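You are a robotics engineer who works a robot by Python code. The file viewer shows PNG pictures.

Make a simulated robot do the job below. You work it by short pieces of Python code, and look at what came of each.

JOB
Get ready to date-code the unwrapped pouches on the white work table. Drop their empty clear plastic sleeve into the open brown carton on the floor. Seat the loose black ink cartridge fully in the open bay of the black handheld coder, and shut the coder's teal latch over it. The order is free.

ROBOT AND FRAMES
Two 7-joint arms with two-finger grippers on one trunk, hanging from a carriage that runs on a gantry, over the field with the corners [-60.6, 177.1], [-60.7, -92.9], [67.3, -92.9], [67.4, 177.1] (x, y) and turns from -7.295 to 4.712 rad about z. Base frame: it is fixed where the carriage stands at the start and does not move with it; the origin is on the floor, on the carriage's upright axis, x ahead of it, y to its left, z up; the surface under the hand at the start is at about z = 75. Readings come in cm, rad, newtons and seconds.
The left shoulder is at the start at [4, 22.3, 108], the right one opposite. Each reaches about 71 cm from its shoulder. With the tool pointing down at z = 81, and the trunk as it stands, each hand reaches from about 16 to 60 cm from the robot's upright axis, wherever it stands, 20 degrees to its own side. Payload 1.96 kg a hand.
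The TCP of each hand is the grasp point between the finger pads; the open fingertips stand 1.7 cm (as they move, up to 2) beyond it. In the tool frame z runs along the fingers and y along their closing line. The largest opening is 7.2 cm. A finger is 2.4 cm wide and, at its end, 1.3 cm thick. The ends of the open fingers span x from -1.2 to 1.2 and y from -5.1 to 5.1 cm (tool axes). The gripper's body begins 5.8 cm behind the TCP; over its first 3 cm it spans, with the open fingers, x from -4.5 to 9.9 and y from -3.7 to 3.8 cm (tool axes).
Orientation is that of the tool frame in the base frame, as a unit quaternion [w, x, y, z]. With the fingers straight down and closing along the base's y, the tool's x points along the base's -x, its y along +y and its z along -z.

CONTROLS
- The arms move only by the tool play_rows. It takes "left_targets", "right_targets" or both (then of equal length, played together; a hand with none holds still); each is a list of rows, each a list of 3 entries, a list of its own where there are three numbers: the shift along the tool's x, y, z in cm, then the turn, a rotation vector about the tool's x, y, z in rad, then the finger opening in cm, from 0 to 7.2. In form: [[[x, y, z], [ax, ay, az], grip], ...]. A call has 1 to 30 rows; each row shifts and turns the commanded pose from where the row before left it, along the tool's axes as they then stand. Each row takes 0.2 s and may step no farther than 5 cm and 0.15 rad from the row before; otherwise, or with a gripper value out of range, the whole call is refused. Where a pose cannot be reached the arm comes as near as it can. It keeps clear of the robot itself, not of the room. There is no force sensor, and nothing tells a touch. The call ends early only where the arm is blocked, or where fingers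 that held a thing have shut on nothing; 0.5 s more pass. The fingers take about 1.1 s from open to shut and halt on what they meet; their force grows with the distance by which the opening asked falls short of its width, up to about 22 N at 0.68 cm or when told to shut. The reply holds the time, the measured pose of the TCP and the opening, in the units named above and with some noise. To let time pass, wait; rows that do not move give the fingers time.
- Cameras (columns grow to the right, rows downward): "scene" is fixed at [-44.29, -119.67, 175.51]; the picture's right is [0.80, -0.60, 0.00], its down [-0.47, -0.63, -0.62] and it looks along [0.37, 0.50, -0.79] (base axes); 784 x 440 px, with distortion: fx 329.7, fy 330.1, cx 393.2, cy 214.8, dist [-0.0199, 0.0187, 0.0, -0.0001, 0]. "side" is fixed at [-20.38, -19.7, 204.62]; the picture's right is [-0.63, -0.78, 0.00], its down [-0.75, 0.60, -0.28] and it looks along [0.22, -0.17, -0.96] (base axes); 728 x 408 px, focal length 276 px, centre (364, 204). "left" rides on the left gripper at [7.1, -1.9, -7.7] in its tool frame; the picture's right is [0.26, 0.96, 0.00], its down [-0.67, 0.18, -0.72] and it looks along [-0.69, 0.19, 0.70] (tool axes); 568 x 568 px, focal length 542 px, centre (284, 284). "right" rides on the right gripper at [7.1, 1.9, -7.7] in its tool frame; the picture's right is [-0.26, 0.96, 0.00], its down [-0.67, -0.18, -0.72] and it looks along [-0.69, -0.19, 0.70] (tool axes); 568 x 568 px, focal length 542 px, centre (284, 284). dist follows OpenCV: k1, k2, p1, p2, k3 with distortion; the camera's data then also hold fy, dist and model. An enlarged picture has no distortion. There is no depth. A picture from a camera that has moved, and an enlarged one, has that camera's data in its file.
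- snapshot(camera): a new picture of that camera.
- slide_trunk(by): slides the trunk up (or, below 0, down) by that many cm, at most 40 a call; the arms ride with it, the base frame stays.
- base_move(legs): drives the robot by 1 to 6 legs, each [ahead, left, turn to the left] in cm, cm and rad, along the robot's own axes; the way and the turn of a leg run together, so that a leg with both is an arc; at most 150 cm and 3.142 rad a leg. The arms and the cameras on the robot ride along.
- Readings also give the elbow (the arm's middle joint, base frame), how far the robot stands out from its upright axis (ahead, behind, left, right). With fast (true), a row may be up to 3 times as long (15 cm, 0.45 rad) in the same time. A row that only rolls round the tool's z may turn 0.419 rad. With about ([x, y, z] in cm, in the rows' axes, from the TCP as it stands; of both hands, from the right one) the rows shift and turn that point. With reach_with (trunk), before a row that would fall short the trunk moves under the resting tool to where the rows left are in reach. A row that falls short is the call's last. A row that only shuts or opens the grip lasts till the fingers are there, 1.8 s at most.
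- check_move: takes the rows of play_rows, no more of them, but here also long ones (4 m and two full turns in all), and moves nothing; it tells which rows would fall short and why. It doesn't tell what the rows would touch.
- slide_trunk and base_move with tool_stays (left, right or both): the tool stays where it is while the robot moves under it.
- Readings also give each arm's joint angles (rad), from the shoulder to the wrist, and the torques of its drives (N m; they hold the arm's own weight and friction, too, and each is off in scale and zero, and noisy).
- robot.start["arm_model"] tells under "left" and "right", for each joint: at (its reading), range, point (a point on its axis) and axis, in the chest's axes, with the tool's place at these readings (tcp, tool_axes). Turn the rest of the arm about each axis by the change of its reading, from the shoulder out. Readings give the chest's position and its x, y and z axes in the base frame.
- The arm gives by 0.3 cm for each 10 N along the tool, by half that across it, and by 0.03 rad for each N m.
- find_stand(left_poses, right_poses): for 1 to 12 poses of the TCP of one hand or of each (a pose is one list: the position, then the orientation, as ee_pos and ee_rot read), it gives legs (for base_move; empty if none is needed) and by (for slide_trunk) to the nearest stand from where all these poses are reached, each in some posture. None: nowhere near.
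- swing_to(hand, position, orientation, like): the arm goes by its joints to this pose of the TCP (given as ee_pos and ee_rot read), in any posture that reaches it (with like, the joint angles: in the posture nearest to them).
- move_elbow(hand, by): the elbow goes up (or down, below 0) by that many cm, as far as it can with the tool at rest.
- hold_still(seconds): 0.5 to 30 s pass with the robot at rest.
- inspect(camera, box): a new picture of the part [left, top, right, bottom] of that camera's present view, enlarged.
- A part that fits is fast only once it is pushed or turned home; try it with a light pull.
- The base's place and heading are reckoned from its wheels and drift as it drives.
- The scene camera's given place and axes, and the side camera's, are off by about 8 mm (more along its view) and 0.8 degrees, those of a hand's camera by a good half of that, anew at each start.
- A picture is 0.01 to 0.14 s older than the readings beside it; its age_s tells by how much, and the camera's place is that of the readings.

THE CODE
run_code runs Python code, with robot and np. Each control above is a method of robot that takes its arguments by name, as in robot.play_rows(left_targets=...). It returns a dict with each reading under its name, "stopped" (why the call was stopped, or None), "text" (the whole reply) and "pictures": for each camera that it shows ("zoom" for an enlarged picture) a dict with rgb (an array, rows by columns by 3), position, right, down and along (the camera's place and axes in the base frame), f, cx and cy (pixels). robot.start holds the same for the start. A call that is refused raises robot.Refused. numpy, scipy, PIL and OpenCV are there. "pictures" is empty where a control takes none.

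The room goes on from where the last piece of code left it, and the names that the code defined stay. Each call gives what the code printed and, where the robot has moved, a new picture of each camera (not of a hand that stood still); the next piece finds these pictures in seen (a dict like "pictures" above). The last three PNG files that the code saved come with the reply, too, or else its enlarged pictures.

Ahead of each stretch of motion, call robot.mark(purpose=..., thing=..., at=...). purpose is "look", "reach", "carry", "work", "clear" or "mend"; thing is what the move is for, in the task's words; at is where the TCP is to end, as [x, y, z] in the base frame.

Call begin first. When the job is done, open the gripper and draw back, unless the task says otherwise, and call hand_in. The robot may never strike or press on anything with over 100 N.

Request:
begin()

```text
The code runs in /workdir/runs/start0.
time_s: 0.0
left_ee_pos: [25.3, -3.61, 111.12]
left_ee_rot: [0.0, 0.0, 1.0, 0.0]
left_gripper_width: 7.21
left_joint angles: [2.817, -0.063, 1.267, 1.62, 0.967, -1.215, 0.318]
left_joint torques: [5.06, 7.16, 2.42, -6.25, -0.02, 0.03, 0.05]
left_elbow: [13.22, 18.08, 132.17]
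right_ee_pos: [29.08, -32.69, 115.37]
right_ee_rot: [0.0, 0.0, 1.0, 0.0]
right_gripper_width: 7.18
right_joint angles: [2.96, -0.215, -0.944, 1.709, -1.325, -1.29, 0.38]
right_joint torques: [6.0, -1.18, -1.01, -3.5, -0.05, -0.04, 0.05]
right_elbow: [10.25, -18.7, 133.22]
trunk travel left (down, up): [-40.3, 43.7]
robot x, y, heading: [0.1, -0.29, 0.001]
stands out: [33.5, 9.4, 27.8, 39.9]
chest position: [-0.02, 0.1, 108.12]
chest axes: [[1.0, 0.0, 0.0], [0.0, 1.0, 0.0], [0.0, 0.0, 1.0]]
at 0 s; pictures: scene, right, left, side
```

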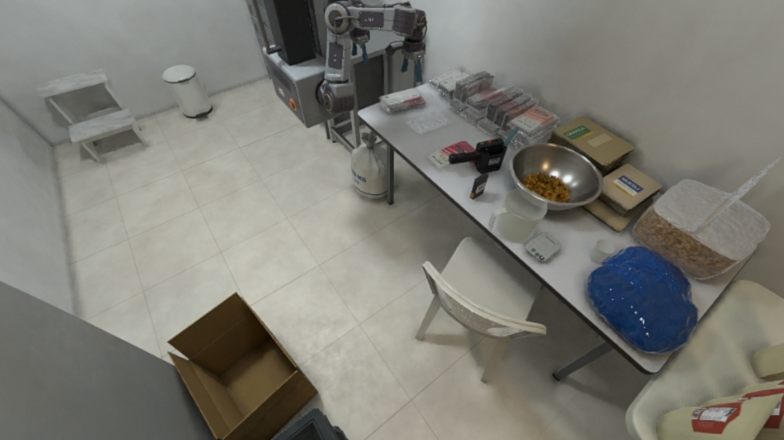

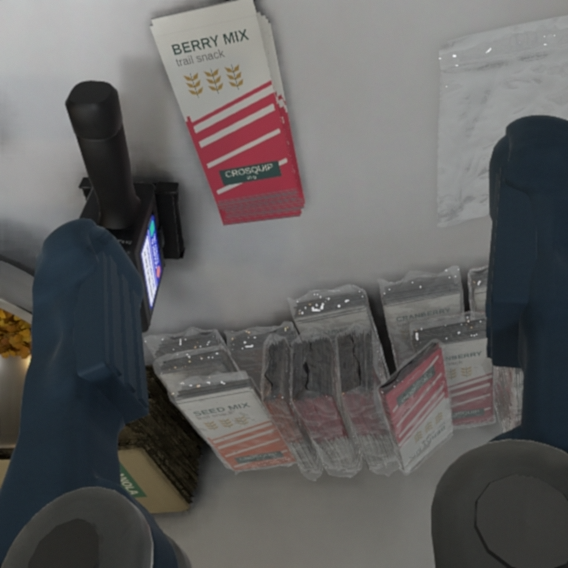

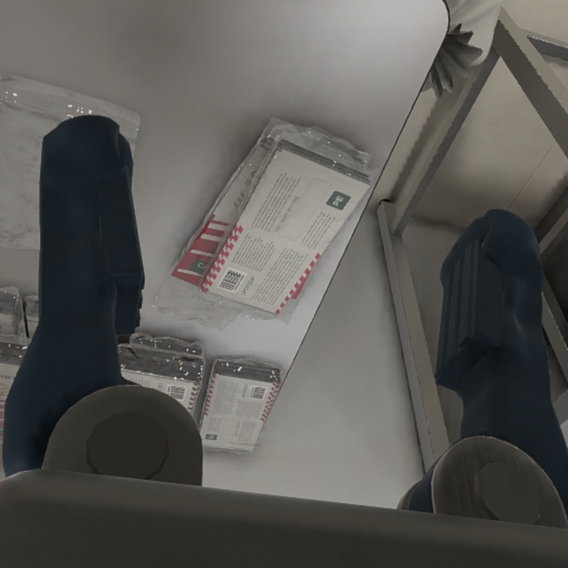

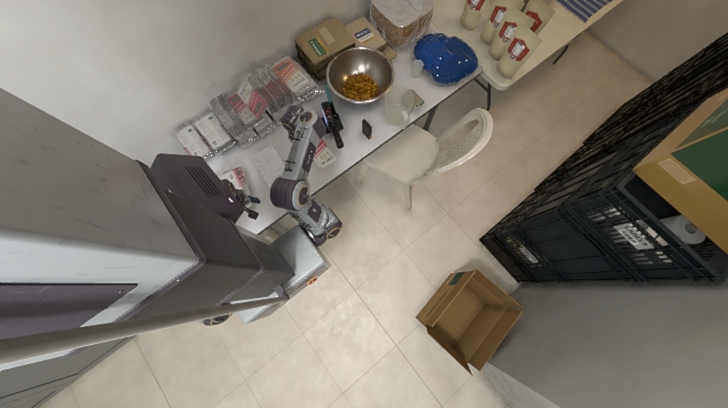

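```python
import numpy as np, cv2, json
from PIL import Image
print(robot.start.keys())
print(robot.start['arm_model'])
for k,v in robot.start['pictures'].items():
    print(k, {a:(b if a!='rgb' else b.shape) for a,b in v.items()})
z1=robot.inspect(camera='scene', box=[420,110,550,210])
z2=robot.inspect(camera='side', box=[300,80,390,170])
z3=robot.inspect(camera='scene', box=[370,70,480,150])
print(z1['pictures'].keys(), z1['text'])
```

```text
dict_keys(['stopped', 'text', 'time_s', 'left_ee_pos', 'left_ee_rot', 'left_gripper_width', 'left_joint angles', 'left_joint torques', 'left_elbow', 'right_ee_pos', 'right_ee_rot', 'right_gripper_width', 'right_joint angles', 'right_joint torques', 'right_elbow', 'trunk travel left (down, up)', 'robot x, y, heading', 'stands out', 'chest position', 'chest axes', 'pictures', 'arm_model'])
{'left': {'at': [2.81714, -0.06213, 1.26624, 1.61967, 0.96621, -1.21545, 0.31765], 'range': [[-1.15192, 2.96706], [-0.40143, 2.56563], [-2.56563, 2.56563], [0.03491, 2.51327], [-1.46608, 1.46608], [-2.00713, 2.00713], [-3.00197, 3.00197]], 'point': [[4.0, 15.79, 0.0], [4.0, 22.27, 0.0], [6.49, 21.78, 7.4], [13.03, 18.01, 24.23], [19.04, -1.64, 22.8], [25.22, -3.67, 20.38], [25.22, -3.67, 14.88]], 'axis': [[0.0, -1.0, 0.0], [-0.9478, 0.0, 0.3188], [-0.3182, 0.0622, -0.946], [0.9101, 0.2993, -0.2865], [0.3308, -0.1086, 0.9374], [-0.3122, -0.95, 0.0001], [0.0002, 0.0, 1.0]], 'slides': [False, False, False, False, False, False, False], 'tcp': [25.21, -3.67, 3.08], 'tool_axes': [[-1.0, -0.0002, 0.0002], [-0.0002, 1.0, 0.0], [-0.0002, 0.0, -1.0]]}, 'right': {'at': [2.96008, -0.21537, -0.94492, 1.7085, -1.32401, -1.2891, 0.38013], 'range': [[-1.15192, 2.96706], [-0.40143, 2.56563], [-2.56563, 2.56563], [0.03491, 2.51327], [-1.46608, 1.46608], [-2.00713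, 2.00713], [-3.00197, 3.00197]], 'point': [[4.0, -15.79, 0.0], [4.0, -22.27, 0.0], [5.38, -20.6, 7.51], [10.28, -18.9, 25.22], [22.78, -35.21, 26.5], [28.97, -32.74, 24.57], [28.97, -32.74, 19.07]], 'axis': [[0.0, -1.0, 0.0], [0.9836, 0.0, -0.1806], [0.1764, 0.2137, 0.9608], [0.7745, 0.5723, -0.2695], [-0.2582, -0.1029, -0.9606], [0.3708, -0.9287, -0.0001], [0.0, 0.0002, -1.0]], 'slides': [False, False, False, False, False, False, False], 'tcp': [28.97, -32.73, 7.27], 'tool_axes': [[-1.0, 0.0002, 0.0], [0.0002, 1.0, 0.0002], [0.0, 0.0002, -1.0]]}}
scene {'position': array([ -44.29, -119.67,  175.51]), 'right': array([ 0.8009, -0.5987,  0.    ]), 'down': array([-0.4705, -0.6294, -0.6185]), 'along': array([ 0.3703,  0.4953, -0.7858]), 'f': 329.7, 'cx': 393.2, 'cy': 214.8, 'fy': 330.1, 'dist': array([-0.0199,  0.0187,  0.    , -0.0001,  0.    ]), 'model': 'radial', 'age_s': 0.082, 'rgb': (440, 784, 3)}
right {'position': array([ 21.85, -30.81, 123.26]), 'right': array([0.2635, 0.9646, 0.0012]), 'down': array([ 0.6731, -0.1847,  0.7162]), 'along': array([ 0.6911, -0.1879, -0.6979]), 'f': 541.8, 'cx': 284.0, 'cy': 284.0, 'age_s': 0.042, 'rgb': (568, 568, 3)}
left {'position': array([ 18.12,  -5.64, 118.89]), 'right': array([-0.262 ,  0.9651, -0.0011]), 'down': array([0.6731, 0.1834, 0.7164]), 'along': array([ 0.6916,  0.1869, -0.6976]), 'f': 541.8, 'cx': 284.0, 'cy': 284.0, 'age_s': 0.024, 'rgb': (568, 568, 3)}
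side {'position': array([-20.38, -19.7 , 204.62]), 'right': array([-0.6252, -0.7804,  0.    ]), 'down': array([-0.7498,  0.6007, -0.2773]), 'along': array([ 0.2164, -0.1734, -0.9608]), 'f': 276.0, 'cx': 364.0, 'cy': 204.0, 'age_s': 0.119, 'rgb': (408, 728, 3)}
dict_keys(['zoom']) 4.42 times; it has an f, cx and cy of its own
at 0 s; pictures: 002_zoom.png, 003_zoom.png, 004_zoom.png
```

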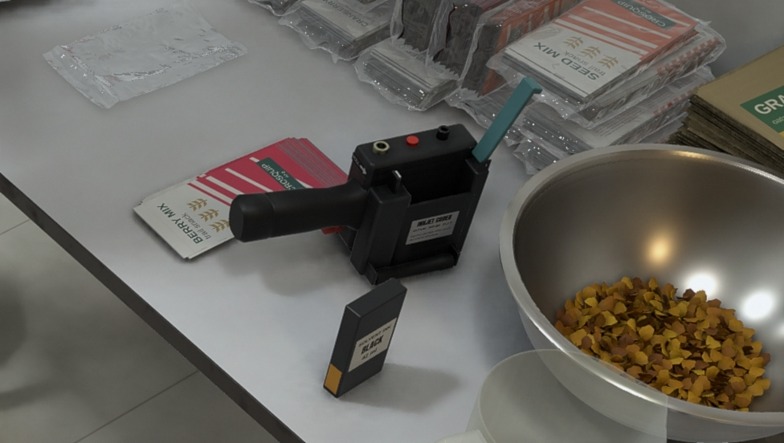

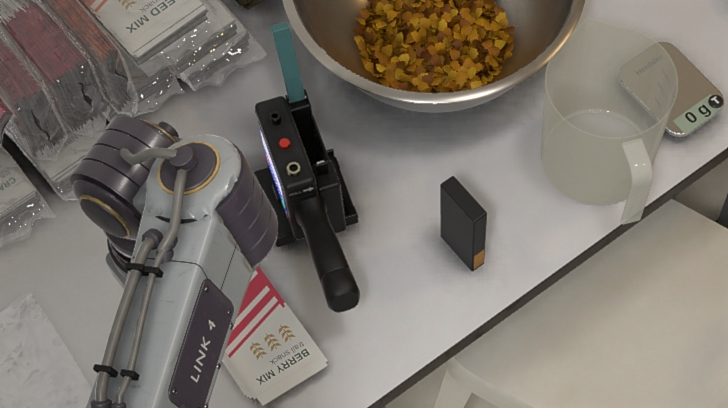

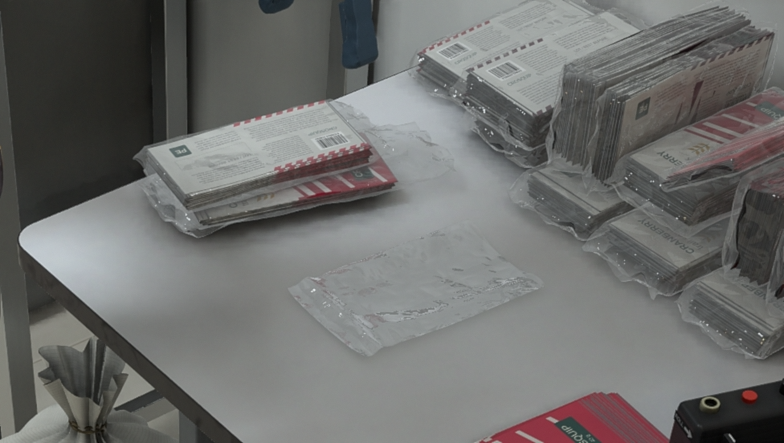

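```python
Z={}
def zoom(cam, box, name):
    r=robot.inspect(camera=cam, box=box)
    p=r['pictures']['zoom']; Z[name]=p
    print(name, r['text'], {a:(b if a!='rgb' else b.shape) for a,b in p.items()})
    return p
Z['s1']=z1['pictures']['zoom'];Z['d1']=z2['pictures']['zoom'];Z['s3']=z3['pictures']['zoom']
zoom('scene',[462,120,530,180],'s_coder')
zoom('side',[308,87,358,152],'d_coder')
zoom('scene',[460,168,500,204],'s_cart')
```

```text
s_coder 7.36 times; it has an f, cx and cy of its own {'position': array([ -44.29, -119.67,  175.51]), 'right': array([ 0.8009, -0.5987,  0.    ]), 'down': array([-0.4705, -0.6294, -0.6185]), 'along': array([ 0.3703,  0.4953, -0.7858]), 'f': 2426.4, 'cx': -366.9, 'cy': 699.5, 'age_s': 0.082, 'rgb': (443, 784, 3)}
d_coder 6.28 times; it has an f, cx and cy of its own {'position': array([-20.38, -19.7 , 204.62]), 'right': array([-0.6252, -0.7804,  0.    ]), 'down': array([-0.7498,  0.6007, -0.2773]), 'along': array([ 0.2164, -0.1734, -0.9608]), 'f': 1732.3, 'cx': 558.6, 'cy': 734.4, 'age_s': 0.119, 'rgb': (408, 728, 3)}
s_cart 12.30 times; it has an f, cx and cy of its own {'position': array([ -44.29, -119.67,  175.51]), 'right': array([ 0.8009, -0.5987,  0.    ]), 'down': array([-0.4705, -0.6294, -0.6185]), 'along': array([ 0.3703,  0.4953, -0.7858]), 'f': 4055.1, 'cx': -677.9, 'cy': 575.9, 'age_s': 0.082, 'rgb': (443, 784, 3)}
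at 0 s; pictures: 005_zoom.png, 006_zoom.png, 007_zoom.png
```

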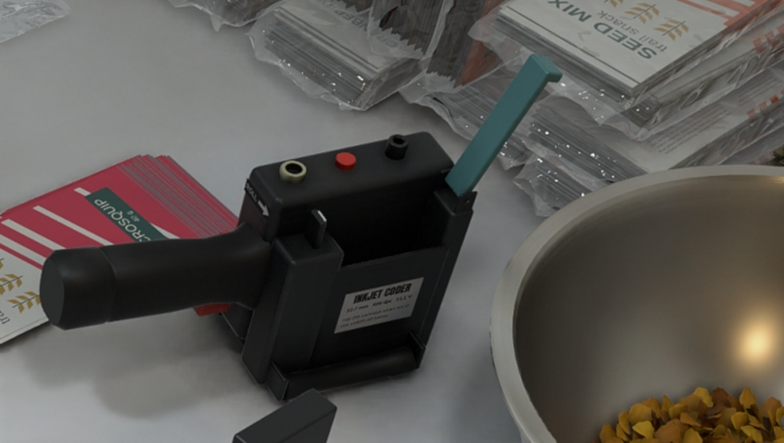

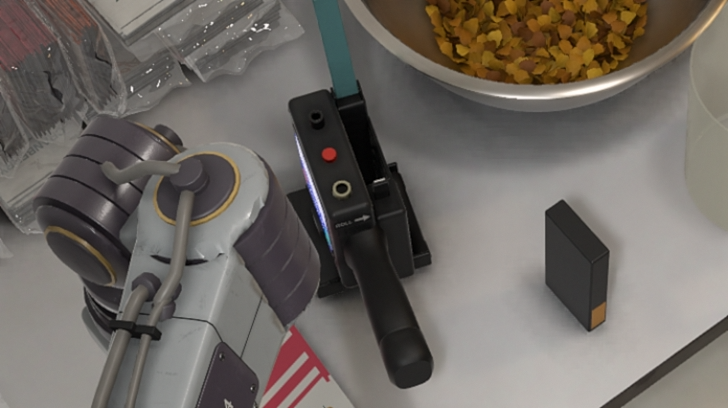

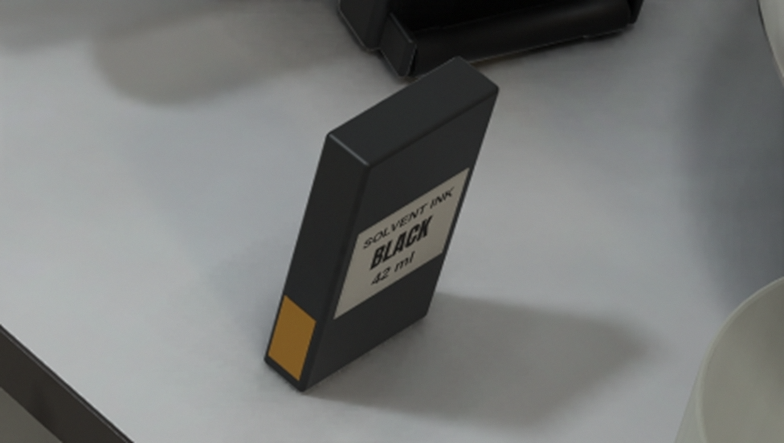

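```python
def ray(p,u,v):
    if 'dist' in p and p.get('dist') is not None:
        K=np.array([[p['f'],0,p['cx']],[0,p['fy'],p['cy']],[0,0,1]])
        x,y=cv2.undistortPoints(np.array([[[u,v]]],float),K,np.array(p['dist']))[0,0]
    else:
        x=(u-p['cx'])/p['f']; y=(v-p['cy'])/p['f']
    d=np.array(p['along'])+x*np.array(p['right'])+y*np.array(p['down'])
    return np.array(p['position'],float), d/np.linalg.norm(d)
def atz(p,u,v,z):
    o,d=ray(p,u,v); return o+d*(z-o[2])/d[2]
def tri(*obs):
    A=np.zeros((3,3));b=np.zeros(3);R=[]
    for p,u,v in obs:
        o,d=ray(p,u,v);M=np.eye(3)-np.outer(d,d);A+=M;b+=M@o;R.append((o,M))
    X=np.linalg.solve(A,b)
    return X.round(2),[round(float(np.linalg.norm(M@(X-o))),2) for o,M in R]
def proj(p,X):
    d=np.array(X,float)-p['position']; z=d@p['along']
    return np.array([p['cx']+p['f']*(d@p['right'])/z, p['cy']+p.get('fy',p['f'])*(d@p['down'])/z])
def save(p,name,gamma=1.0,box=None,scale=1):
    a=p['rgb'] if isinstance(p,dict) else p
    a=(255*(a/255.0)**gamma).astype(np.uint8)
    im=Image.fromarray(a)
    if box: im=im.crop(box)
    if scale!=1: im=im.resize((int(im.width*scale),int(im.height*scale)),Image.BICUBIC)
    im.save(name)
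sc,dc,ct=Z['s_coder'],Z['d_coder'],Z['s_cart']
print('red',tri((sc,345,159),(dc,329,154)))
print('ring',tri((sc,293,169),(dc,342,188)))
print('blk',tri((sc,397,142),(dc,317,117)))
print('catch',tri((sc,318,214),(dc,380,181)))
print('cart top corners')
print(tri((ct,331,133),(dc,592,264)),tri((ct,367,166),(dc,609,251)),tri((ct,499,89),(dc,563,199)),tri((ct,459,57),(dc,545,211)))
print('bottom',tri((ct,265,361),(dc,589,331)),tri((ct,303,391),(dc,605,321)))
zoom('right',[0,60,240,340],'r_coder')
save(Z['r_coder'],'a.png',0.55)
save(sc,'b.png',0.5,box=(200,30,600,430),scale=2.2)
zoom('side',[318,84,348,134],'d_coder2')
save(Z['d_coder2'],'c.png',0.5,box=(200,0,560,408),scale=2.2)
```

```text
red (array([ 54.06, -56.39,  86.39]), [0.5, 0.5])
ring (array([ 50.9 , -55.33,  86.51]), [0.49, 0.49])
blk (array([ 57.  , -57.48,  86.9 ]), [0.51, 0.51])
catch (array([ 50.05, -58.29,  85.69]), [0.49, 0.49])
cart top corners
(array([ 34.6 , -67.18,  84.66]), [0.28, 0.28]) (array([ 34.55, -68.88,  84.69]), [0.37, 0.37]) (array([ 40.41, -68.97,  84.65]), [0.41, 0.41]) (array([ 40.48, -67.2 ,  84.62]), [0.4, 0.4])
bottom (array([ 34.62, -67.18,  73.94]), [0.41, 0.41]) (array([ 34.59, -68.86,  73.93]), [0.32, 0.32])
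r_coder 2.03 times; it has an f, cx and cy of its own {'position': array([ 21.85, -30.81, 123.26]), 'right': array([0.2635, 0.9646, 0.0012]), 'down': array([ 0.6731, -0.1847,  0.7162]), 'along': array([ 0.6911, -0.1879, -0.6979]), 'f': 1099.1, 'cx': 576.1, 'cy': 454.4, 'age_s': 0.042, 'rgb': (568, 568, 3)}
d_coder2 8.16 times; it has an f, cx and cy of its own {'position': array([-20.38, -19.7 , 204.62]), 'right': array([-0.6252, -0.7804,  0.    ]), 'down': array([-0.7498,  0.6007, -0.2773]), 'along': array([ 0.2164, -0.1734, -0.9608]), 'f': 2252.0, 'cx': 617.0, 'cy': 979.2, 'age_s': 0.119, 'rgb': (408, 728, 3)}
at 0 s; pictures: a.png, b.png, c.png
```

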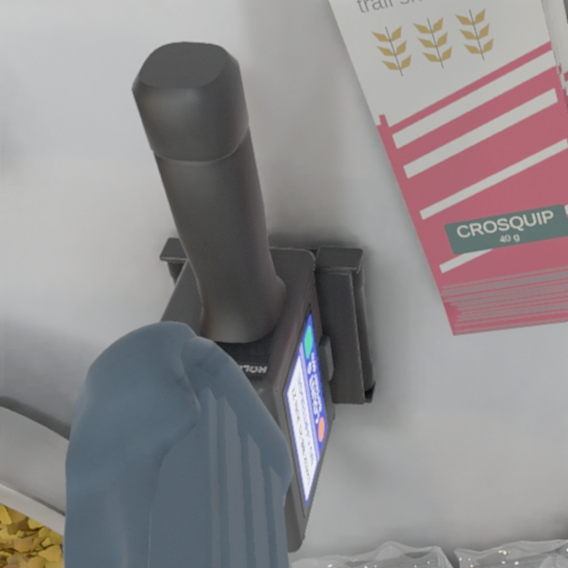

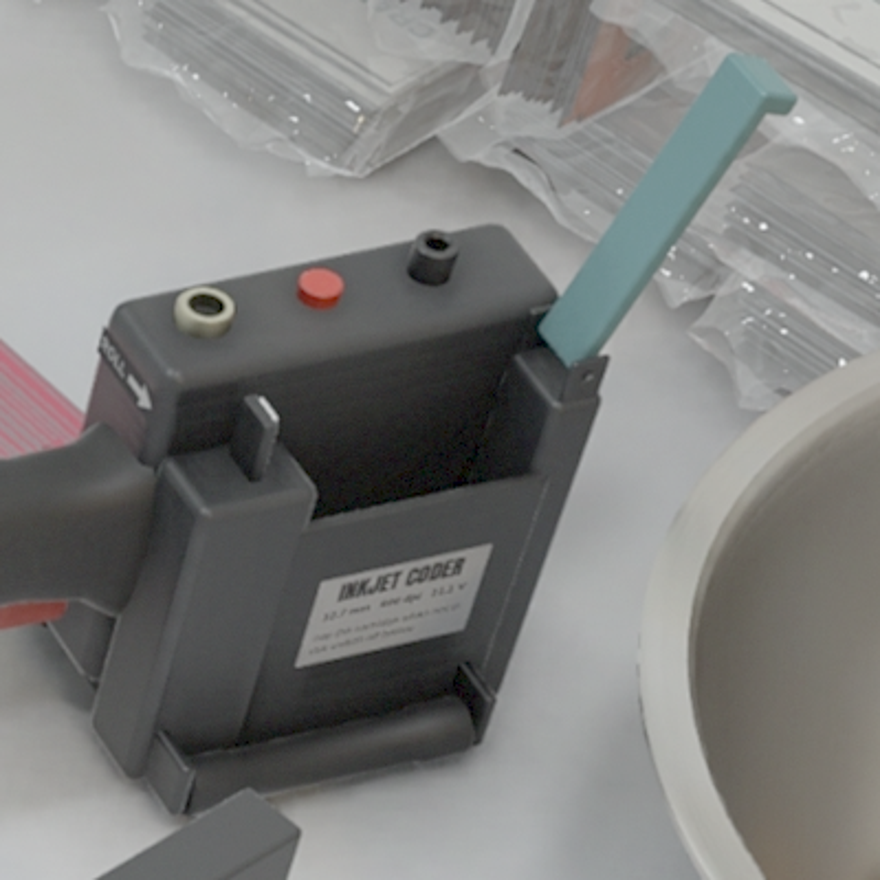

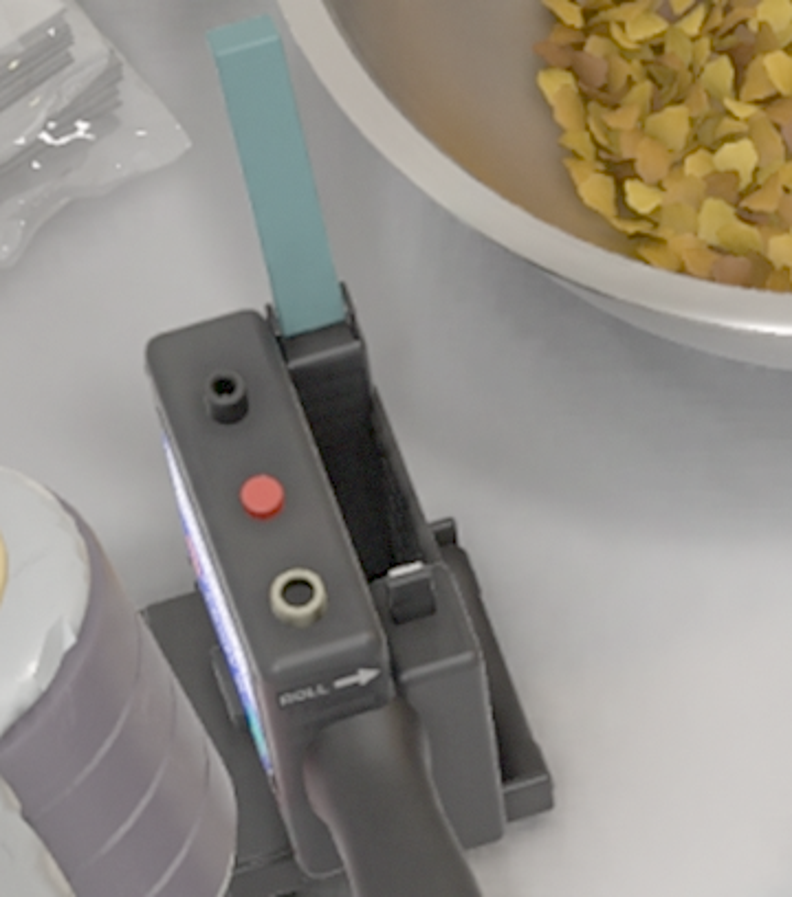

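```python
zoom('scene',[402,104,454,138],'s_sl')
zoom('side',[246,140,292,190],'d_sl')
zoom('right',[380,0,568,240],'r_sl')
zoom('left',[0,60,200,260],'l_sl')
def stretch(a,lo=2,hi=99.5):
    l,h=np.percentile(a,[lo,hi]); return np.clip((a.astype(float)-l)/(h-l)*255,0,255).astype(np.uint8)
save(Z['s_sl'],'a.png',scale=1.4)
save(Z['d_sl'],'b.png',scale=1.4)
save(np.hstack([Z['r_sl']['rgb'],Z['l_sl']['rgb']]),'c.png',scale=1.2)
```

```text
s_sl 12.95 times; it has an f, cx and cy of its own {'position': array([ -44.29, -119.67,  175.51]), 'right': array([ 0.8009, -0.5987,  0.    ]), 'down': array([-0.4705, -0.6294, -0.6185]), 'along': array([ 0.3703,  0.4953, -0.7858]), 'f': 4271.1, 'cx': -60.1, 'cy': 1437.5, 'age_s': 0.082, 'rgb': (443, 784, 3)}
d_sl 8.16 times; it has an f, cx and cy of its own {'position': array([-20.38, -19.7 , 204.62]), 'right': array([-0.6252, -0.7804,  0.    ]), 'down': array([-0.7498,  0.6007, -0.2773]), 'along': array([ 0.2164, -0.1734, -0.9608]), 'f': 2252.0, 'cx': 1139.2, 'cy': 522.2, 'age_s': 0.119, 'rgb': (408, 728, 3)}
r_sl 2.37 times; it has an f, cx and cy of its own {'position': array([ 21.85, -30.81, 123.26]), 'right': array([0.2635, 0.9646, 0.0012]), 'down': array([ 0.6731, -0.1847,  0.7162]), 'along': array([ 0.6911, -0.1879, -0.6979]), 'f': 1282.3, 'cx': -104.1, 'cy': 672.1, 'age_s': 0.042, 'rgb': (568, 568, 3)}
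l_sl 2.84 times; it has an f, cx and cy of its own {'position': array([ 18.12,  -5.64, 118.89]), 'right': array([-0.262 ,  0.9651, -0.0011]), 'down': array([0.6731, 0.1834, 0.7164]), 'along': array([ 0.6916,  0.1869, -0.6976]), 'f': 1538.8, 'cx': 806.6, 'cy': 636.2, 'age_s': 0.024, 'rgb': (568, 568, 3)}
at 0 s; pictures: a.png, b.png, c.png
```

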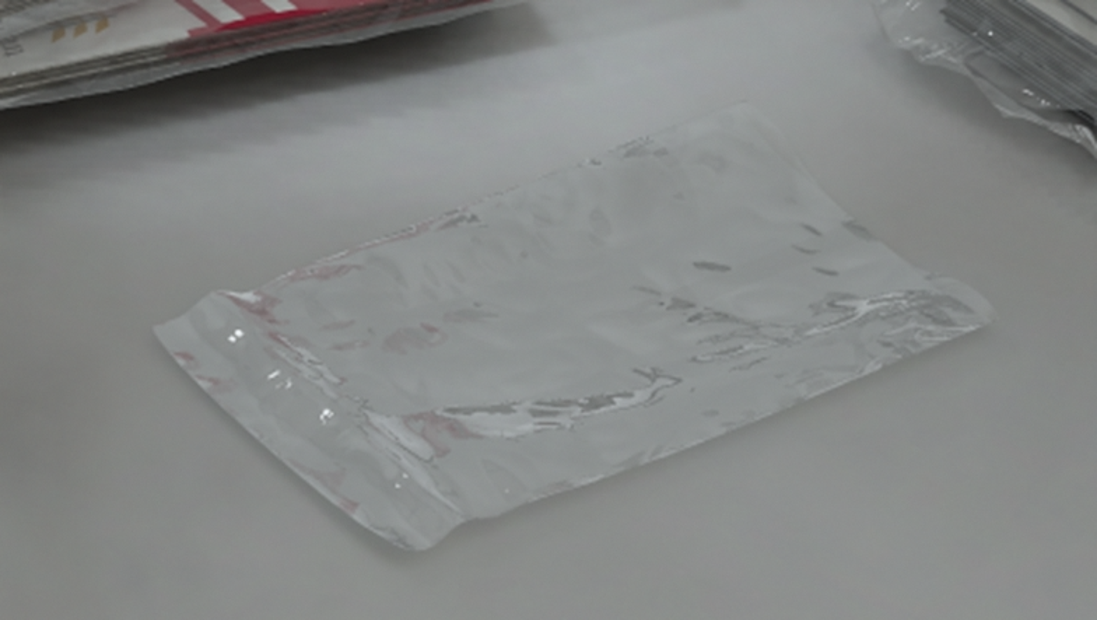

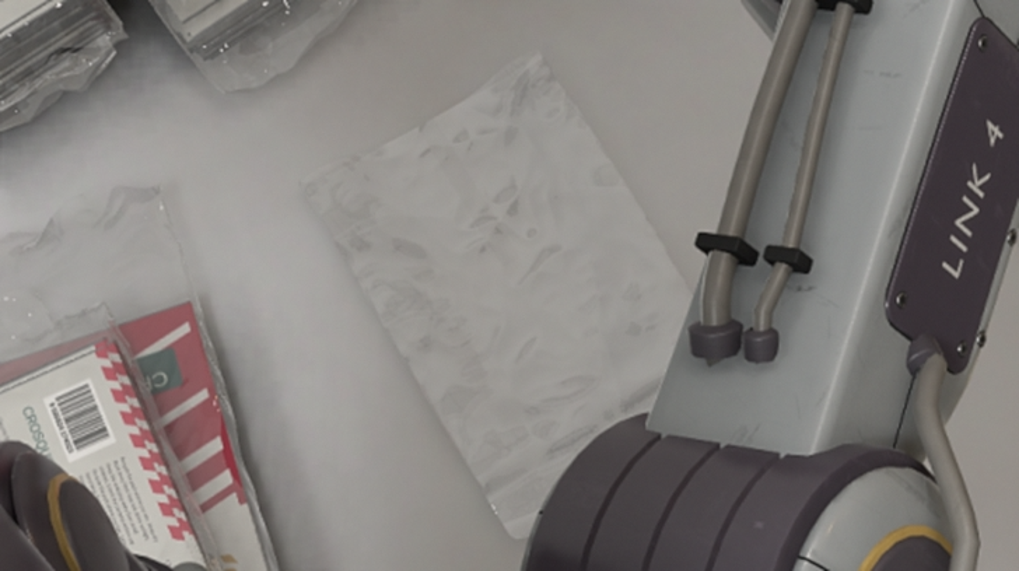

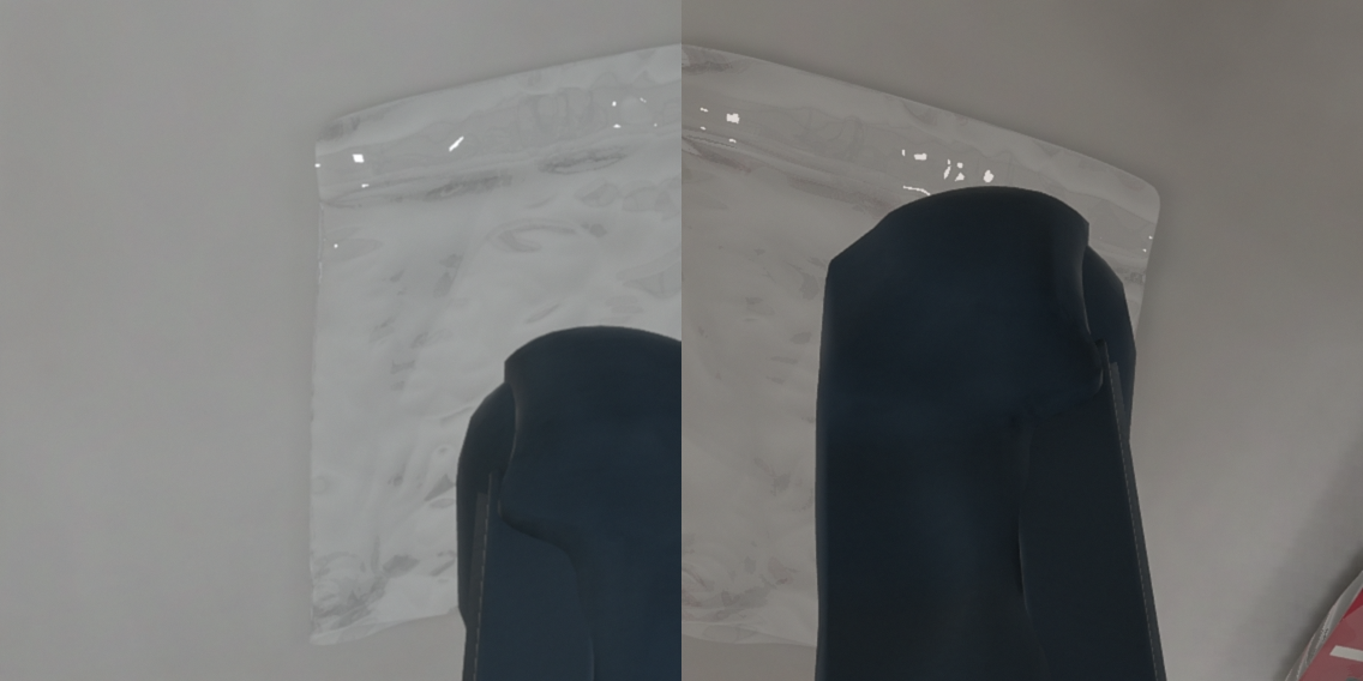

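```python
ss,ds,rs,ls=Z['s_sl'],Z['d_sl'],Z['r_sl'],Z['l_sl']
print('A',tri((ss,153/1.4,326/1.4),(ds,513/1.4,539/1.4)),tri((ss,153/1.4,326/1.4),(ls,476/1.2,190/1.2)), atz(ls,476/1.2,190/1.2,75.3))
print('B',tri((ss,420/1.4,550/1.4),(rs,325/1.2,122/1.2)),atz(rs,325/1.2,122/1.2,75.3))
print('C',tri((ss,997/1.4,318/1.4),(ds,540/1.4,52/1.4)),tri((ss,997/1.4,318/1.4),(rs,310/1.2,645/1.2)),atz(rs,310/1.2,645/1.2,75.3))
print('D',tri((ss,748/1.4,100/1.4),(ds,299/1.4,180/1.4)))
P0=robot.start['pictures']
S,D=P0['scene'],P0['side']
zoom('scene',[150,280,350,440],'s_box')
zoom('side',[400,255,540,385],'d_box')
zoom('scene',[404,115,428,137],'s_sl2')
save(Z['s_box'],'a.png',scale=1.4)
save(Z['d_box'],'b.png',scale=1.4)
save(stretch(Z['s_sl2']['rgb']),'c.png',scale=1.4)
```

```text
A (array([ 45.26, -11.56,  73.73]), [0.43, 0.43]) (array([ 44.82, -11.79,  73.98]), [0.23, 0.23]) [ 44.29767675 -11.66607781  75.3       ]
B (array([ 45.66, -22.  ,  72.03]), [0.19, 0.19]) [ 43.97227453 -22.48882786  75.3       ]
C (array([ 64.19, -25.57,  73.98]), [0.48, 0.48]) (array([ 66.32, -23.92,  72.54]), [0.86, 0.86]) [ 64.98035919 -24.3474776   75.3       ]
D (array([ 65.74, -13.48,  73.79]), [0.49, 0.49])
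s_box 2.76 times; it has an f, cx and cy of its own {'position': array([ -44.29, -119.67,  175.51]), 'right': array([ 0.8009, -0.5987,  0.    ]), 'down': array([-0.4705, -0.6294, -0.6185]), 'along': array([ 0.3703,  0.4953, -0.7858]), 'f': 908.8, 'cx': 788.4, 'cy': -179.9, 'age_s': 0.082, 'rgb': (443, 784, 3)}
d_box 3.14 times; it has an f, cx and cy of its own {'position': array([-20.38, -19.7 , 204.62]), 'right': array([-0.6252, -0.7804,  0.    ]), 'down': array([-0.7498,  0.6007, -0.2773]), 'along': array([ 0.2164, -0.1734, -0.9608]), 'f': 866.2, 'cx': 31.3, 'cy': -160.1, 'age_s': 0.119, 'rgb': (408, 728, 3)}
s_sl2 15.51 times; it has an f, cx and cy of its own {'position': array([ -44.29, -119.67,  175.51]), 'right': array([ 0.8009, -0.5987,  0.    ]), 'down': array([-0.4705, -0.6294, -0.6185]), 'along': array([ 0.3703,  0.4953, -0.7858]), 'f': 5112.9, 'cx': 37.8, 'cy': 1599.4, 'age_s': 0.082, 'rgb': (443, 784, 3)}
at 0 s; pictures: a.png, b.png, c.png
```

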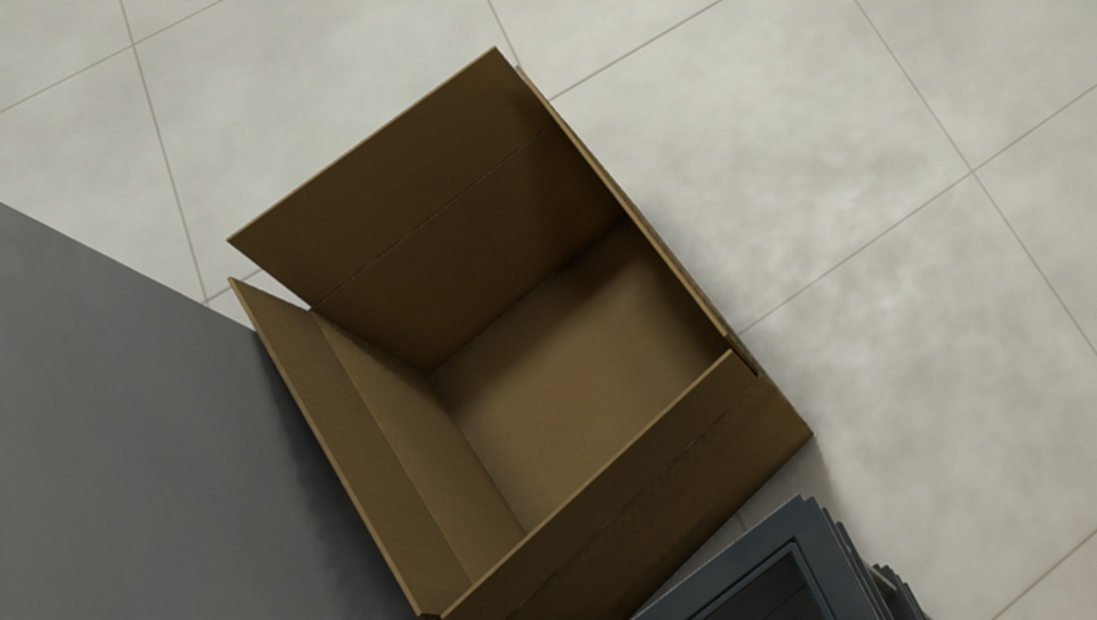

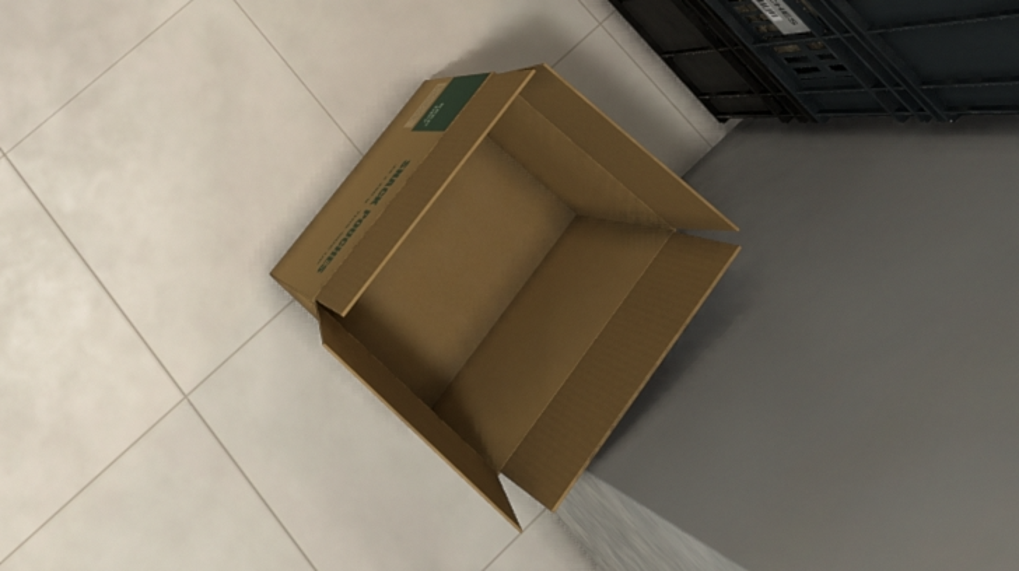

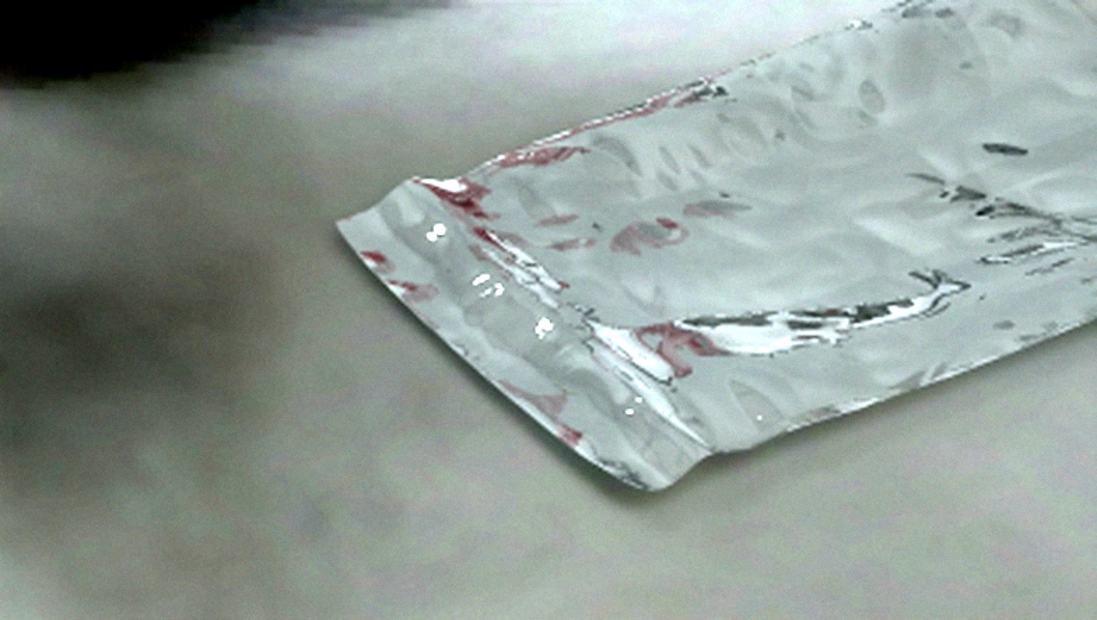

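```python
sb,db=Z['s_box'],Z['d_box']
k=1.4
print('flap +y, -x end',tri((sb,227/k,240/k),(db,521/k,531/k)))
print('flap +y, +x end',tri((sb,495/k,47/k),(db,323/k,343/k)))
print('flap +x, +y end',tri((sb,518/k,66/k),(db,344/k,316/k)))
print('flap +x, -y end',tri((sb,729/k,335/k),(db,533/k,69/k)))
print('flap -y, +x end',tri((sb,730/k,351/k),(db,545/k,65/k)))
print('flap -y, -x end',tri((sb,443/k,615/k),(db,738/k,230/k)))
print('flap -x, -y end',tri((sb,420/k,613/k),(db,740/k,247/k)))
print('flap -x, +y end',tri((sb,230/k,278/k),(db,553/k,510/k)))
print('rim',tri((sb,311/k,309/k),(db,499/k,473/k)))
print('floor',tri((sb,429/k,374/k),(db,433/k,408/k)),tri((sb,812/k,433/k),(db,425/k,80/k)))
print('crate',tri((sb,800/k,496/k),(D,728,281)))
zoom('scene',[300,0,450,120],'s_rob')
zoom('scene',[385,25,445,90],'s_grip')
zoom('side',[460,60,728,330],'d_crate')
```

```text
flap +y, -x end (array([-90.66, -34.73,  44.45]), [0.11, 0.11])
flap +y, +x end (array([-61.52, -30.29,  44.14]), [0.19, 0.19])
flap +x, +y end (array([-60.47, -34.31,  44.74]), [0.06, 0.06])
flap +x, -y end (array([-54.28, -73.09,  44.59]), [0.11, 0.11])
flap -y, +x end (array([-54.83, -74.54,  44.89]), [0.11, 0.11])
flap -y, -x end (array([-83.76, -78.92,  45.08]), [0.09, 0.09])
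flap -x, -y end (array([-85.25, -77.62,  45.12]), [0.11, 0.11])
flap -x, +y end (array([-91.17, -39.13,  45.04]), [0.09, 0.09])
rim (array([-90.4 , -38.54,  30.16]), [0.04, 0.04])
floor (array([-89.31, -39.91,   2.53]), [0.34, 0.34]) (array([-54.43, -73.26,  -1.54]), [0.41, 0.41])
crate (array([-62.86, -99.93, 129.25]), [16.86, 16.86])
s_rob 3.67 times; it has an f, cx and cy of its own {'position': array([ -44.29, -119.67,  175.51]), 'right': array([ 0.8009, -0.5987,  0.    ]), 'down': array([-0.4705, -0.6294, -0.6185]), 'along': array([ 0.3703,  0.4953, -0.7858]), 'f': 1209.9, 'cx': 459.0, 'cy': 791.2, 'age_s': 0.082, 'rgb': (443, 784, 3)}
s_grip 6.77 times; it has an f, cx and cy of its own {'position': array([ -44.29, -119.67,  175.51]), 'right': array([ 0.8009, -0.5987,  0.    ]), 'down': array([-0.4705, -0.6294, -0.6185]), 'along': array([ 0.3703,  0.4953, -0.7858]), 'f': 2232.9, 'cx': 243.5, 'cy': 1289.7, 'age_s': 0.082, 'rgb': (443, 784, 3)}
d_crate 1.51 times; it has an f, cx and cy of its own {'position': array([-20.38, -19.7 , 204.62]), 'right': array([-0.6252, -0.7804,  0.    ]), 'down': array([-0.7498,  0.6007, -0.2773]), 'along': array([ 0.2164, -0.1734, -0.9608]), 'f': 417.0, 'cx': 178.0, 'cy': 217.6, 'age_s': 0.119, 'rgb': (408, 728, 3)}
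at 0 s; pictures: 017_zoom.png, 018_zoom.png, 019_zoom.png
```

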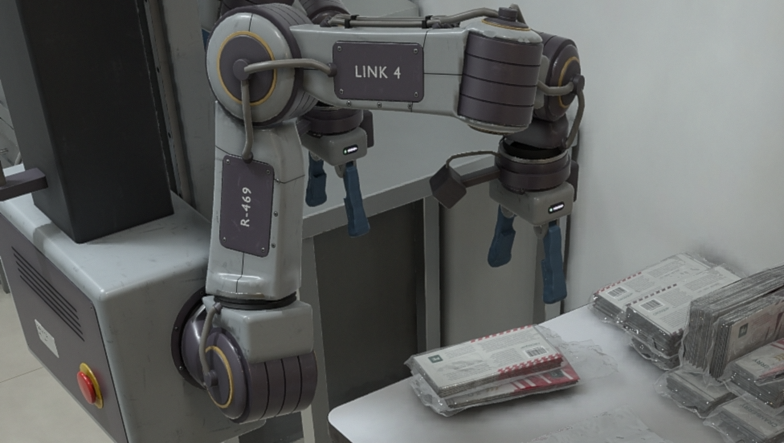

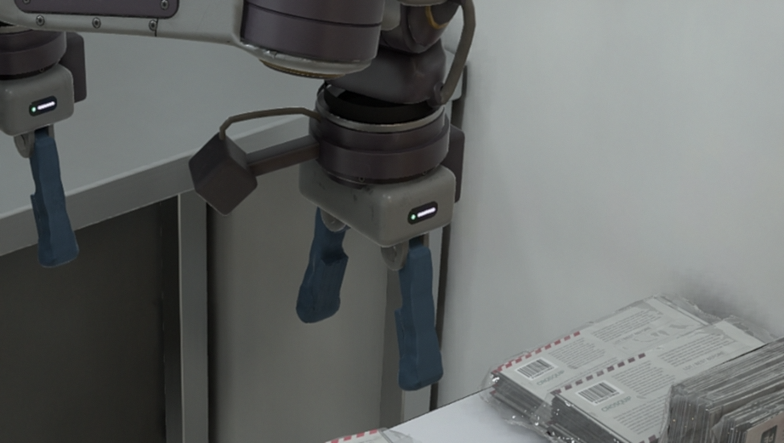

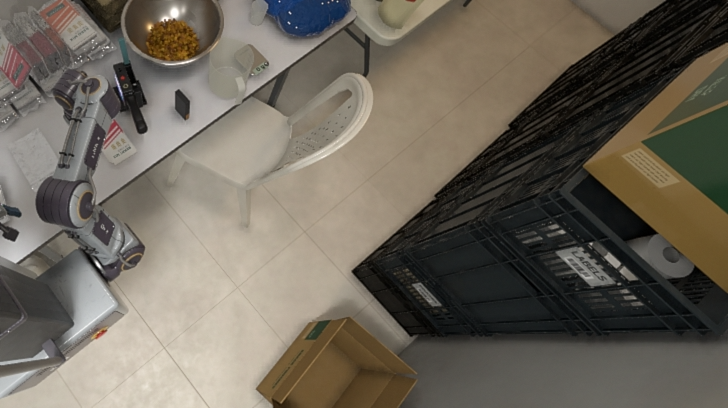

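```python
R0,L0=P0['right'],P0['left']
save(R0,'a.png',0.5,scale=2)
save(L0,'b.png',0.45,scale=2)
g=Z['s_grip']
im=cv2.resize(g['rgb'],None,fx=2,fy=2,interpolation=cv2.INTER_CUBIC)
T=np.array(robot.start['right_ee_pos'])
for dx in(-1.2,1.2):
  for dy in(-5.1,-3.6,3.6,5.1):
    u=proj(g,T+[dx,dy,-1.7])*2; cv2.circle(im,(int(u[0]),int(u[1])),3,(255,0,0),-1)
save(im,'c.png',0.7,box=(300,100,1100,886),scale=1.3)
```

```text
at 0 s; pictures: a.png, b.png, c.png
```

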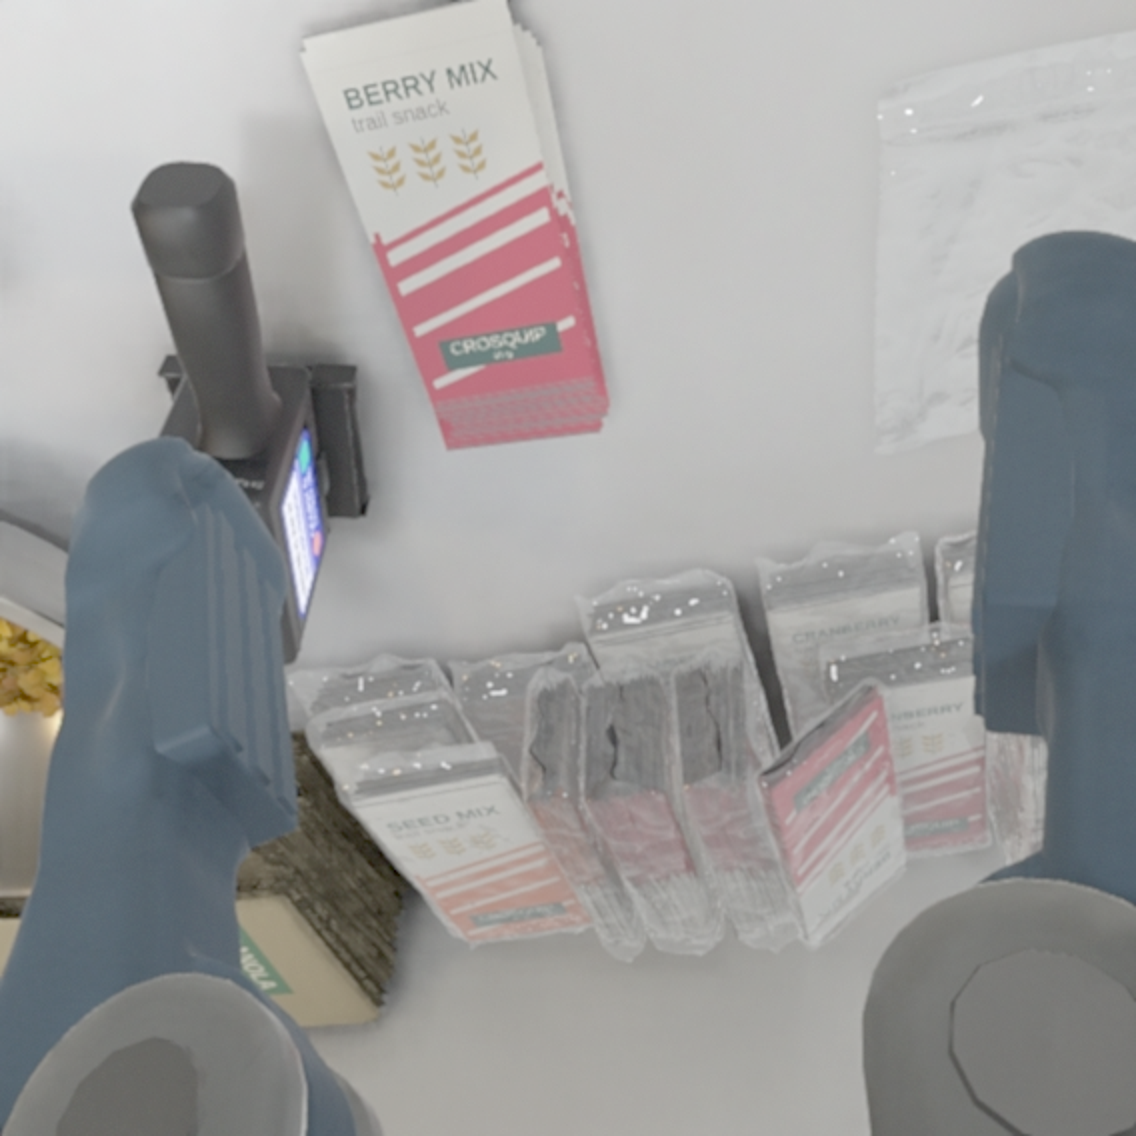

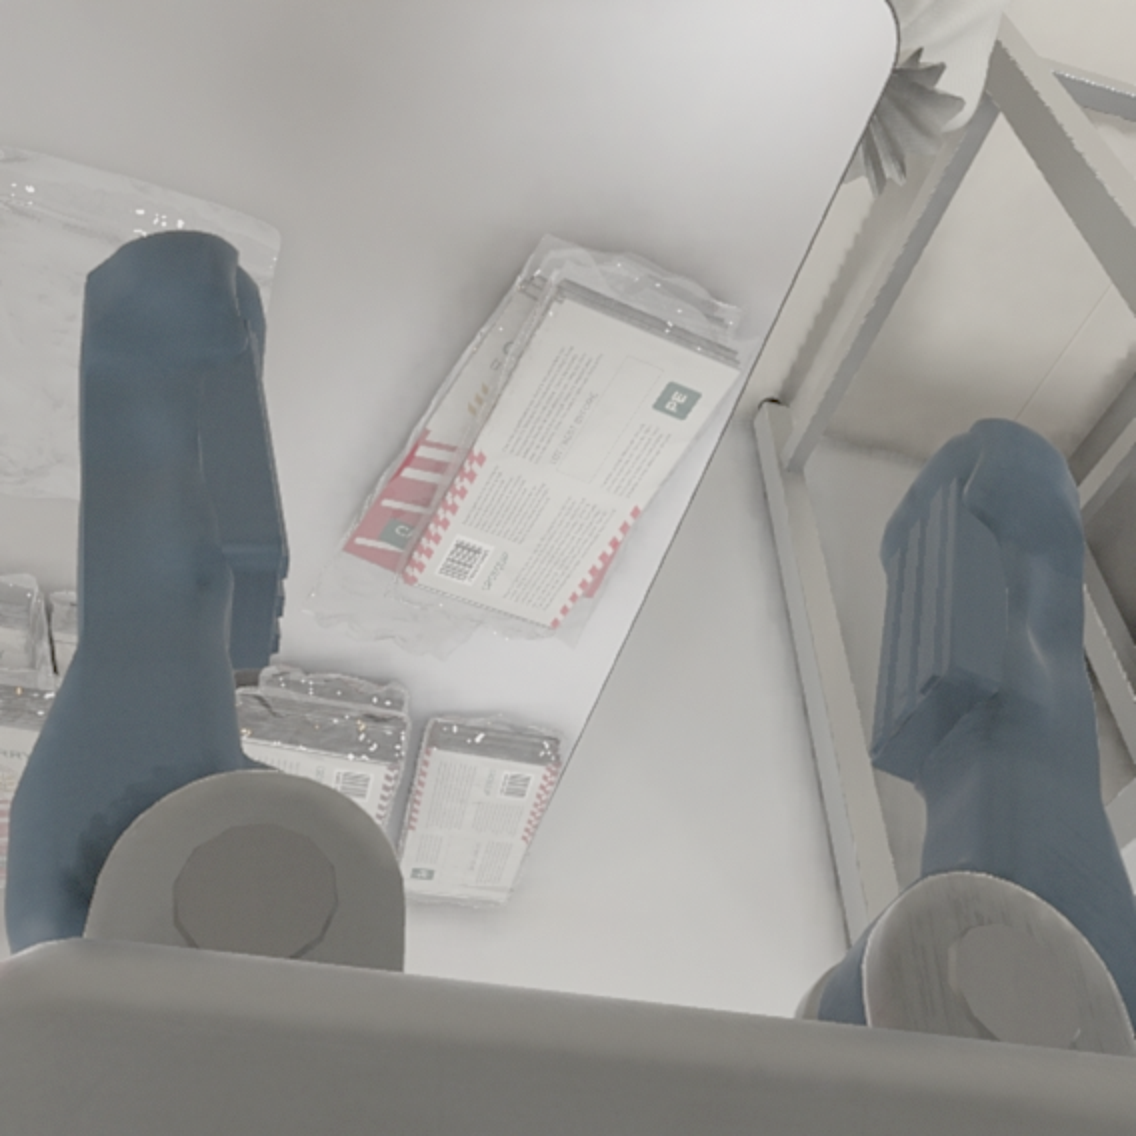

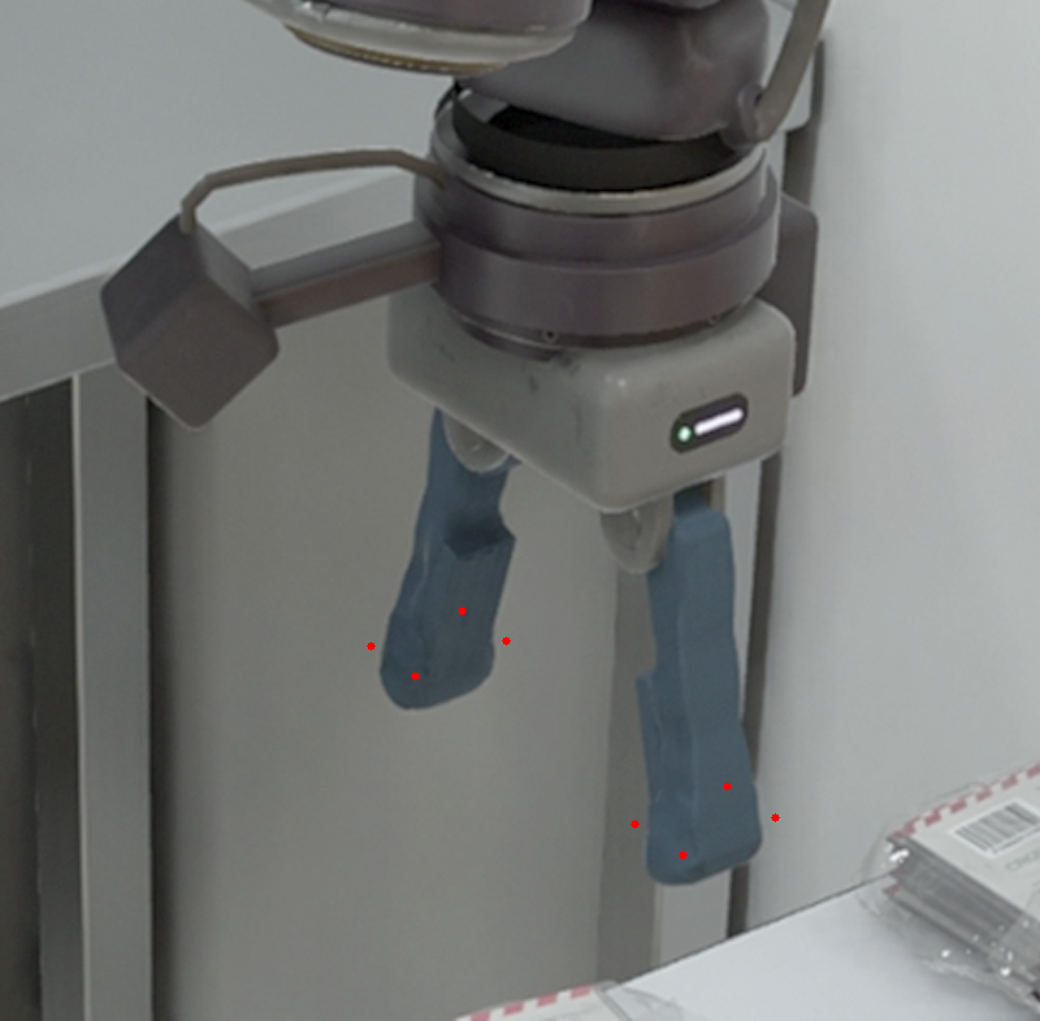

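```python
zoom('scene',[424,136,478,172],'s_p')
zoom('side',[304,136,344,172],'d_p')
zoom('right',[110,0,350,240],'r_p')
save(Z['s_p'],'a.png',0.8,scale=1.5);save(Z['d_p'],'b.png',0.8,scale=1.5);save(Z['r_p'],'c.png',0.8,scale=1.5)
```

```text
s_p 12.27 times; it has an f, cx and cy of its own {'position': array([ -44.29, -119.67,  175.51]), 'right': array([ 0.8009, -0.5987,  0.    ]), 'down': array([-0.4705, -0.6294, -0.6185]), 'along': array([ 0.3703,  0.4953, -0.7858]), 'f': 4045.8, 'cx': -318.4, 'cy': 968.1, 'age_s': 0.082, 'rgb': (443, 784, 3)}
d_p 11.33 times; it has an f, cx and cy of its own {'position': array([-20.38, -19.7 , 204.62]), 'right': array([-0.6252, -0.7804,  0.    ]), 'down': array([-0.7498,  0.6007, -0.2773]), 'along': array([ 0.2164, -0.1734, -0.9608]), 'f': 3127.8, 'cx': 817.3, 'cy': 770.7, 'age_s': 0.119, 'rgb': (408, 728, 3)}
r_p 2.37 times; it has an f, cx and cy of its own {'position': array([ 21.85, -30.81, 123.26]), 'right': array([0.2635, 0.9646, 0.0012]), 'down': array([ 0.6731, -0.1847,  0.7162]), 'along': array([ 0.6911, -0.1879, -0.6979]), 'f': 1282.3, 'cx': 411.8, 'cy': 672.1, 'age_s': 0.042, 'rgb': (568, 568, 3)}
at 0 s; pictures: a.png, b.png, c.png
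```

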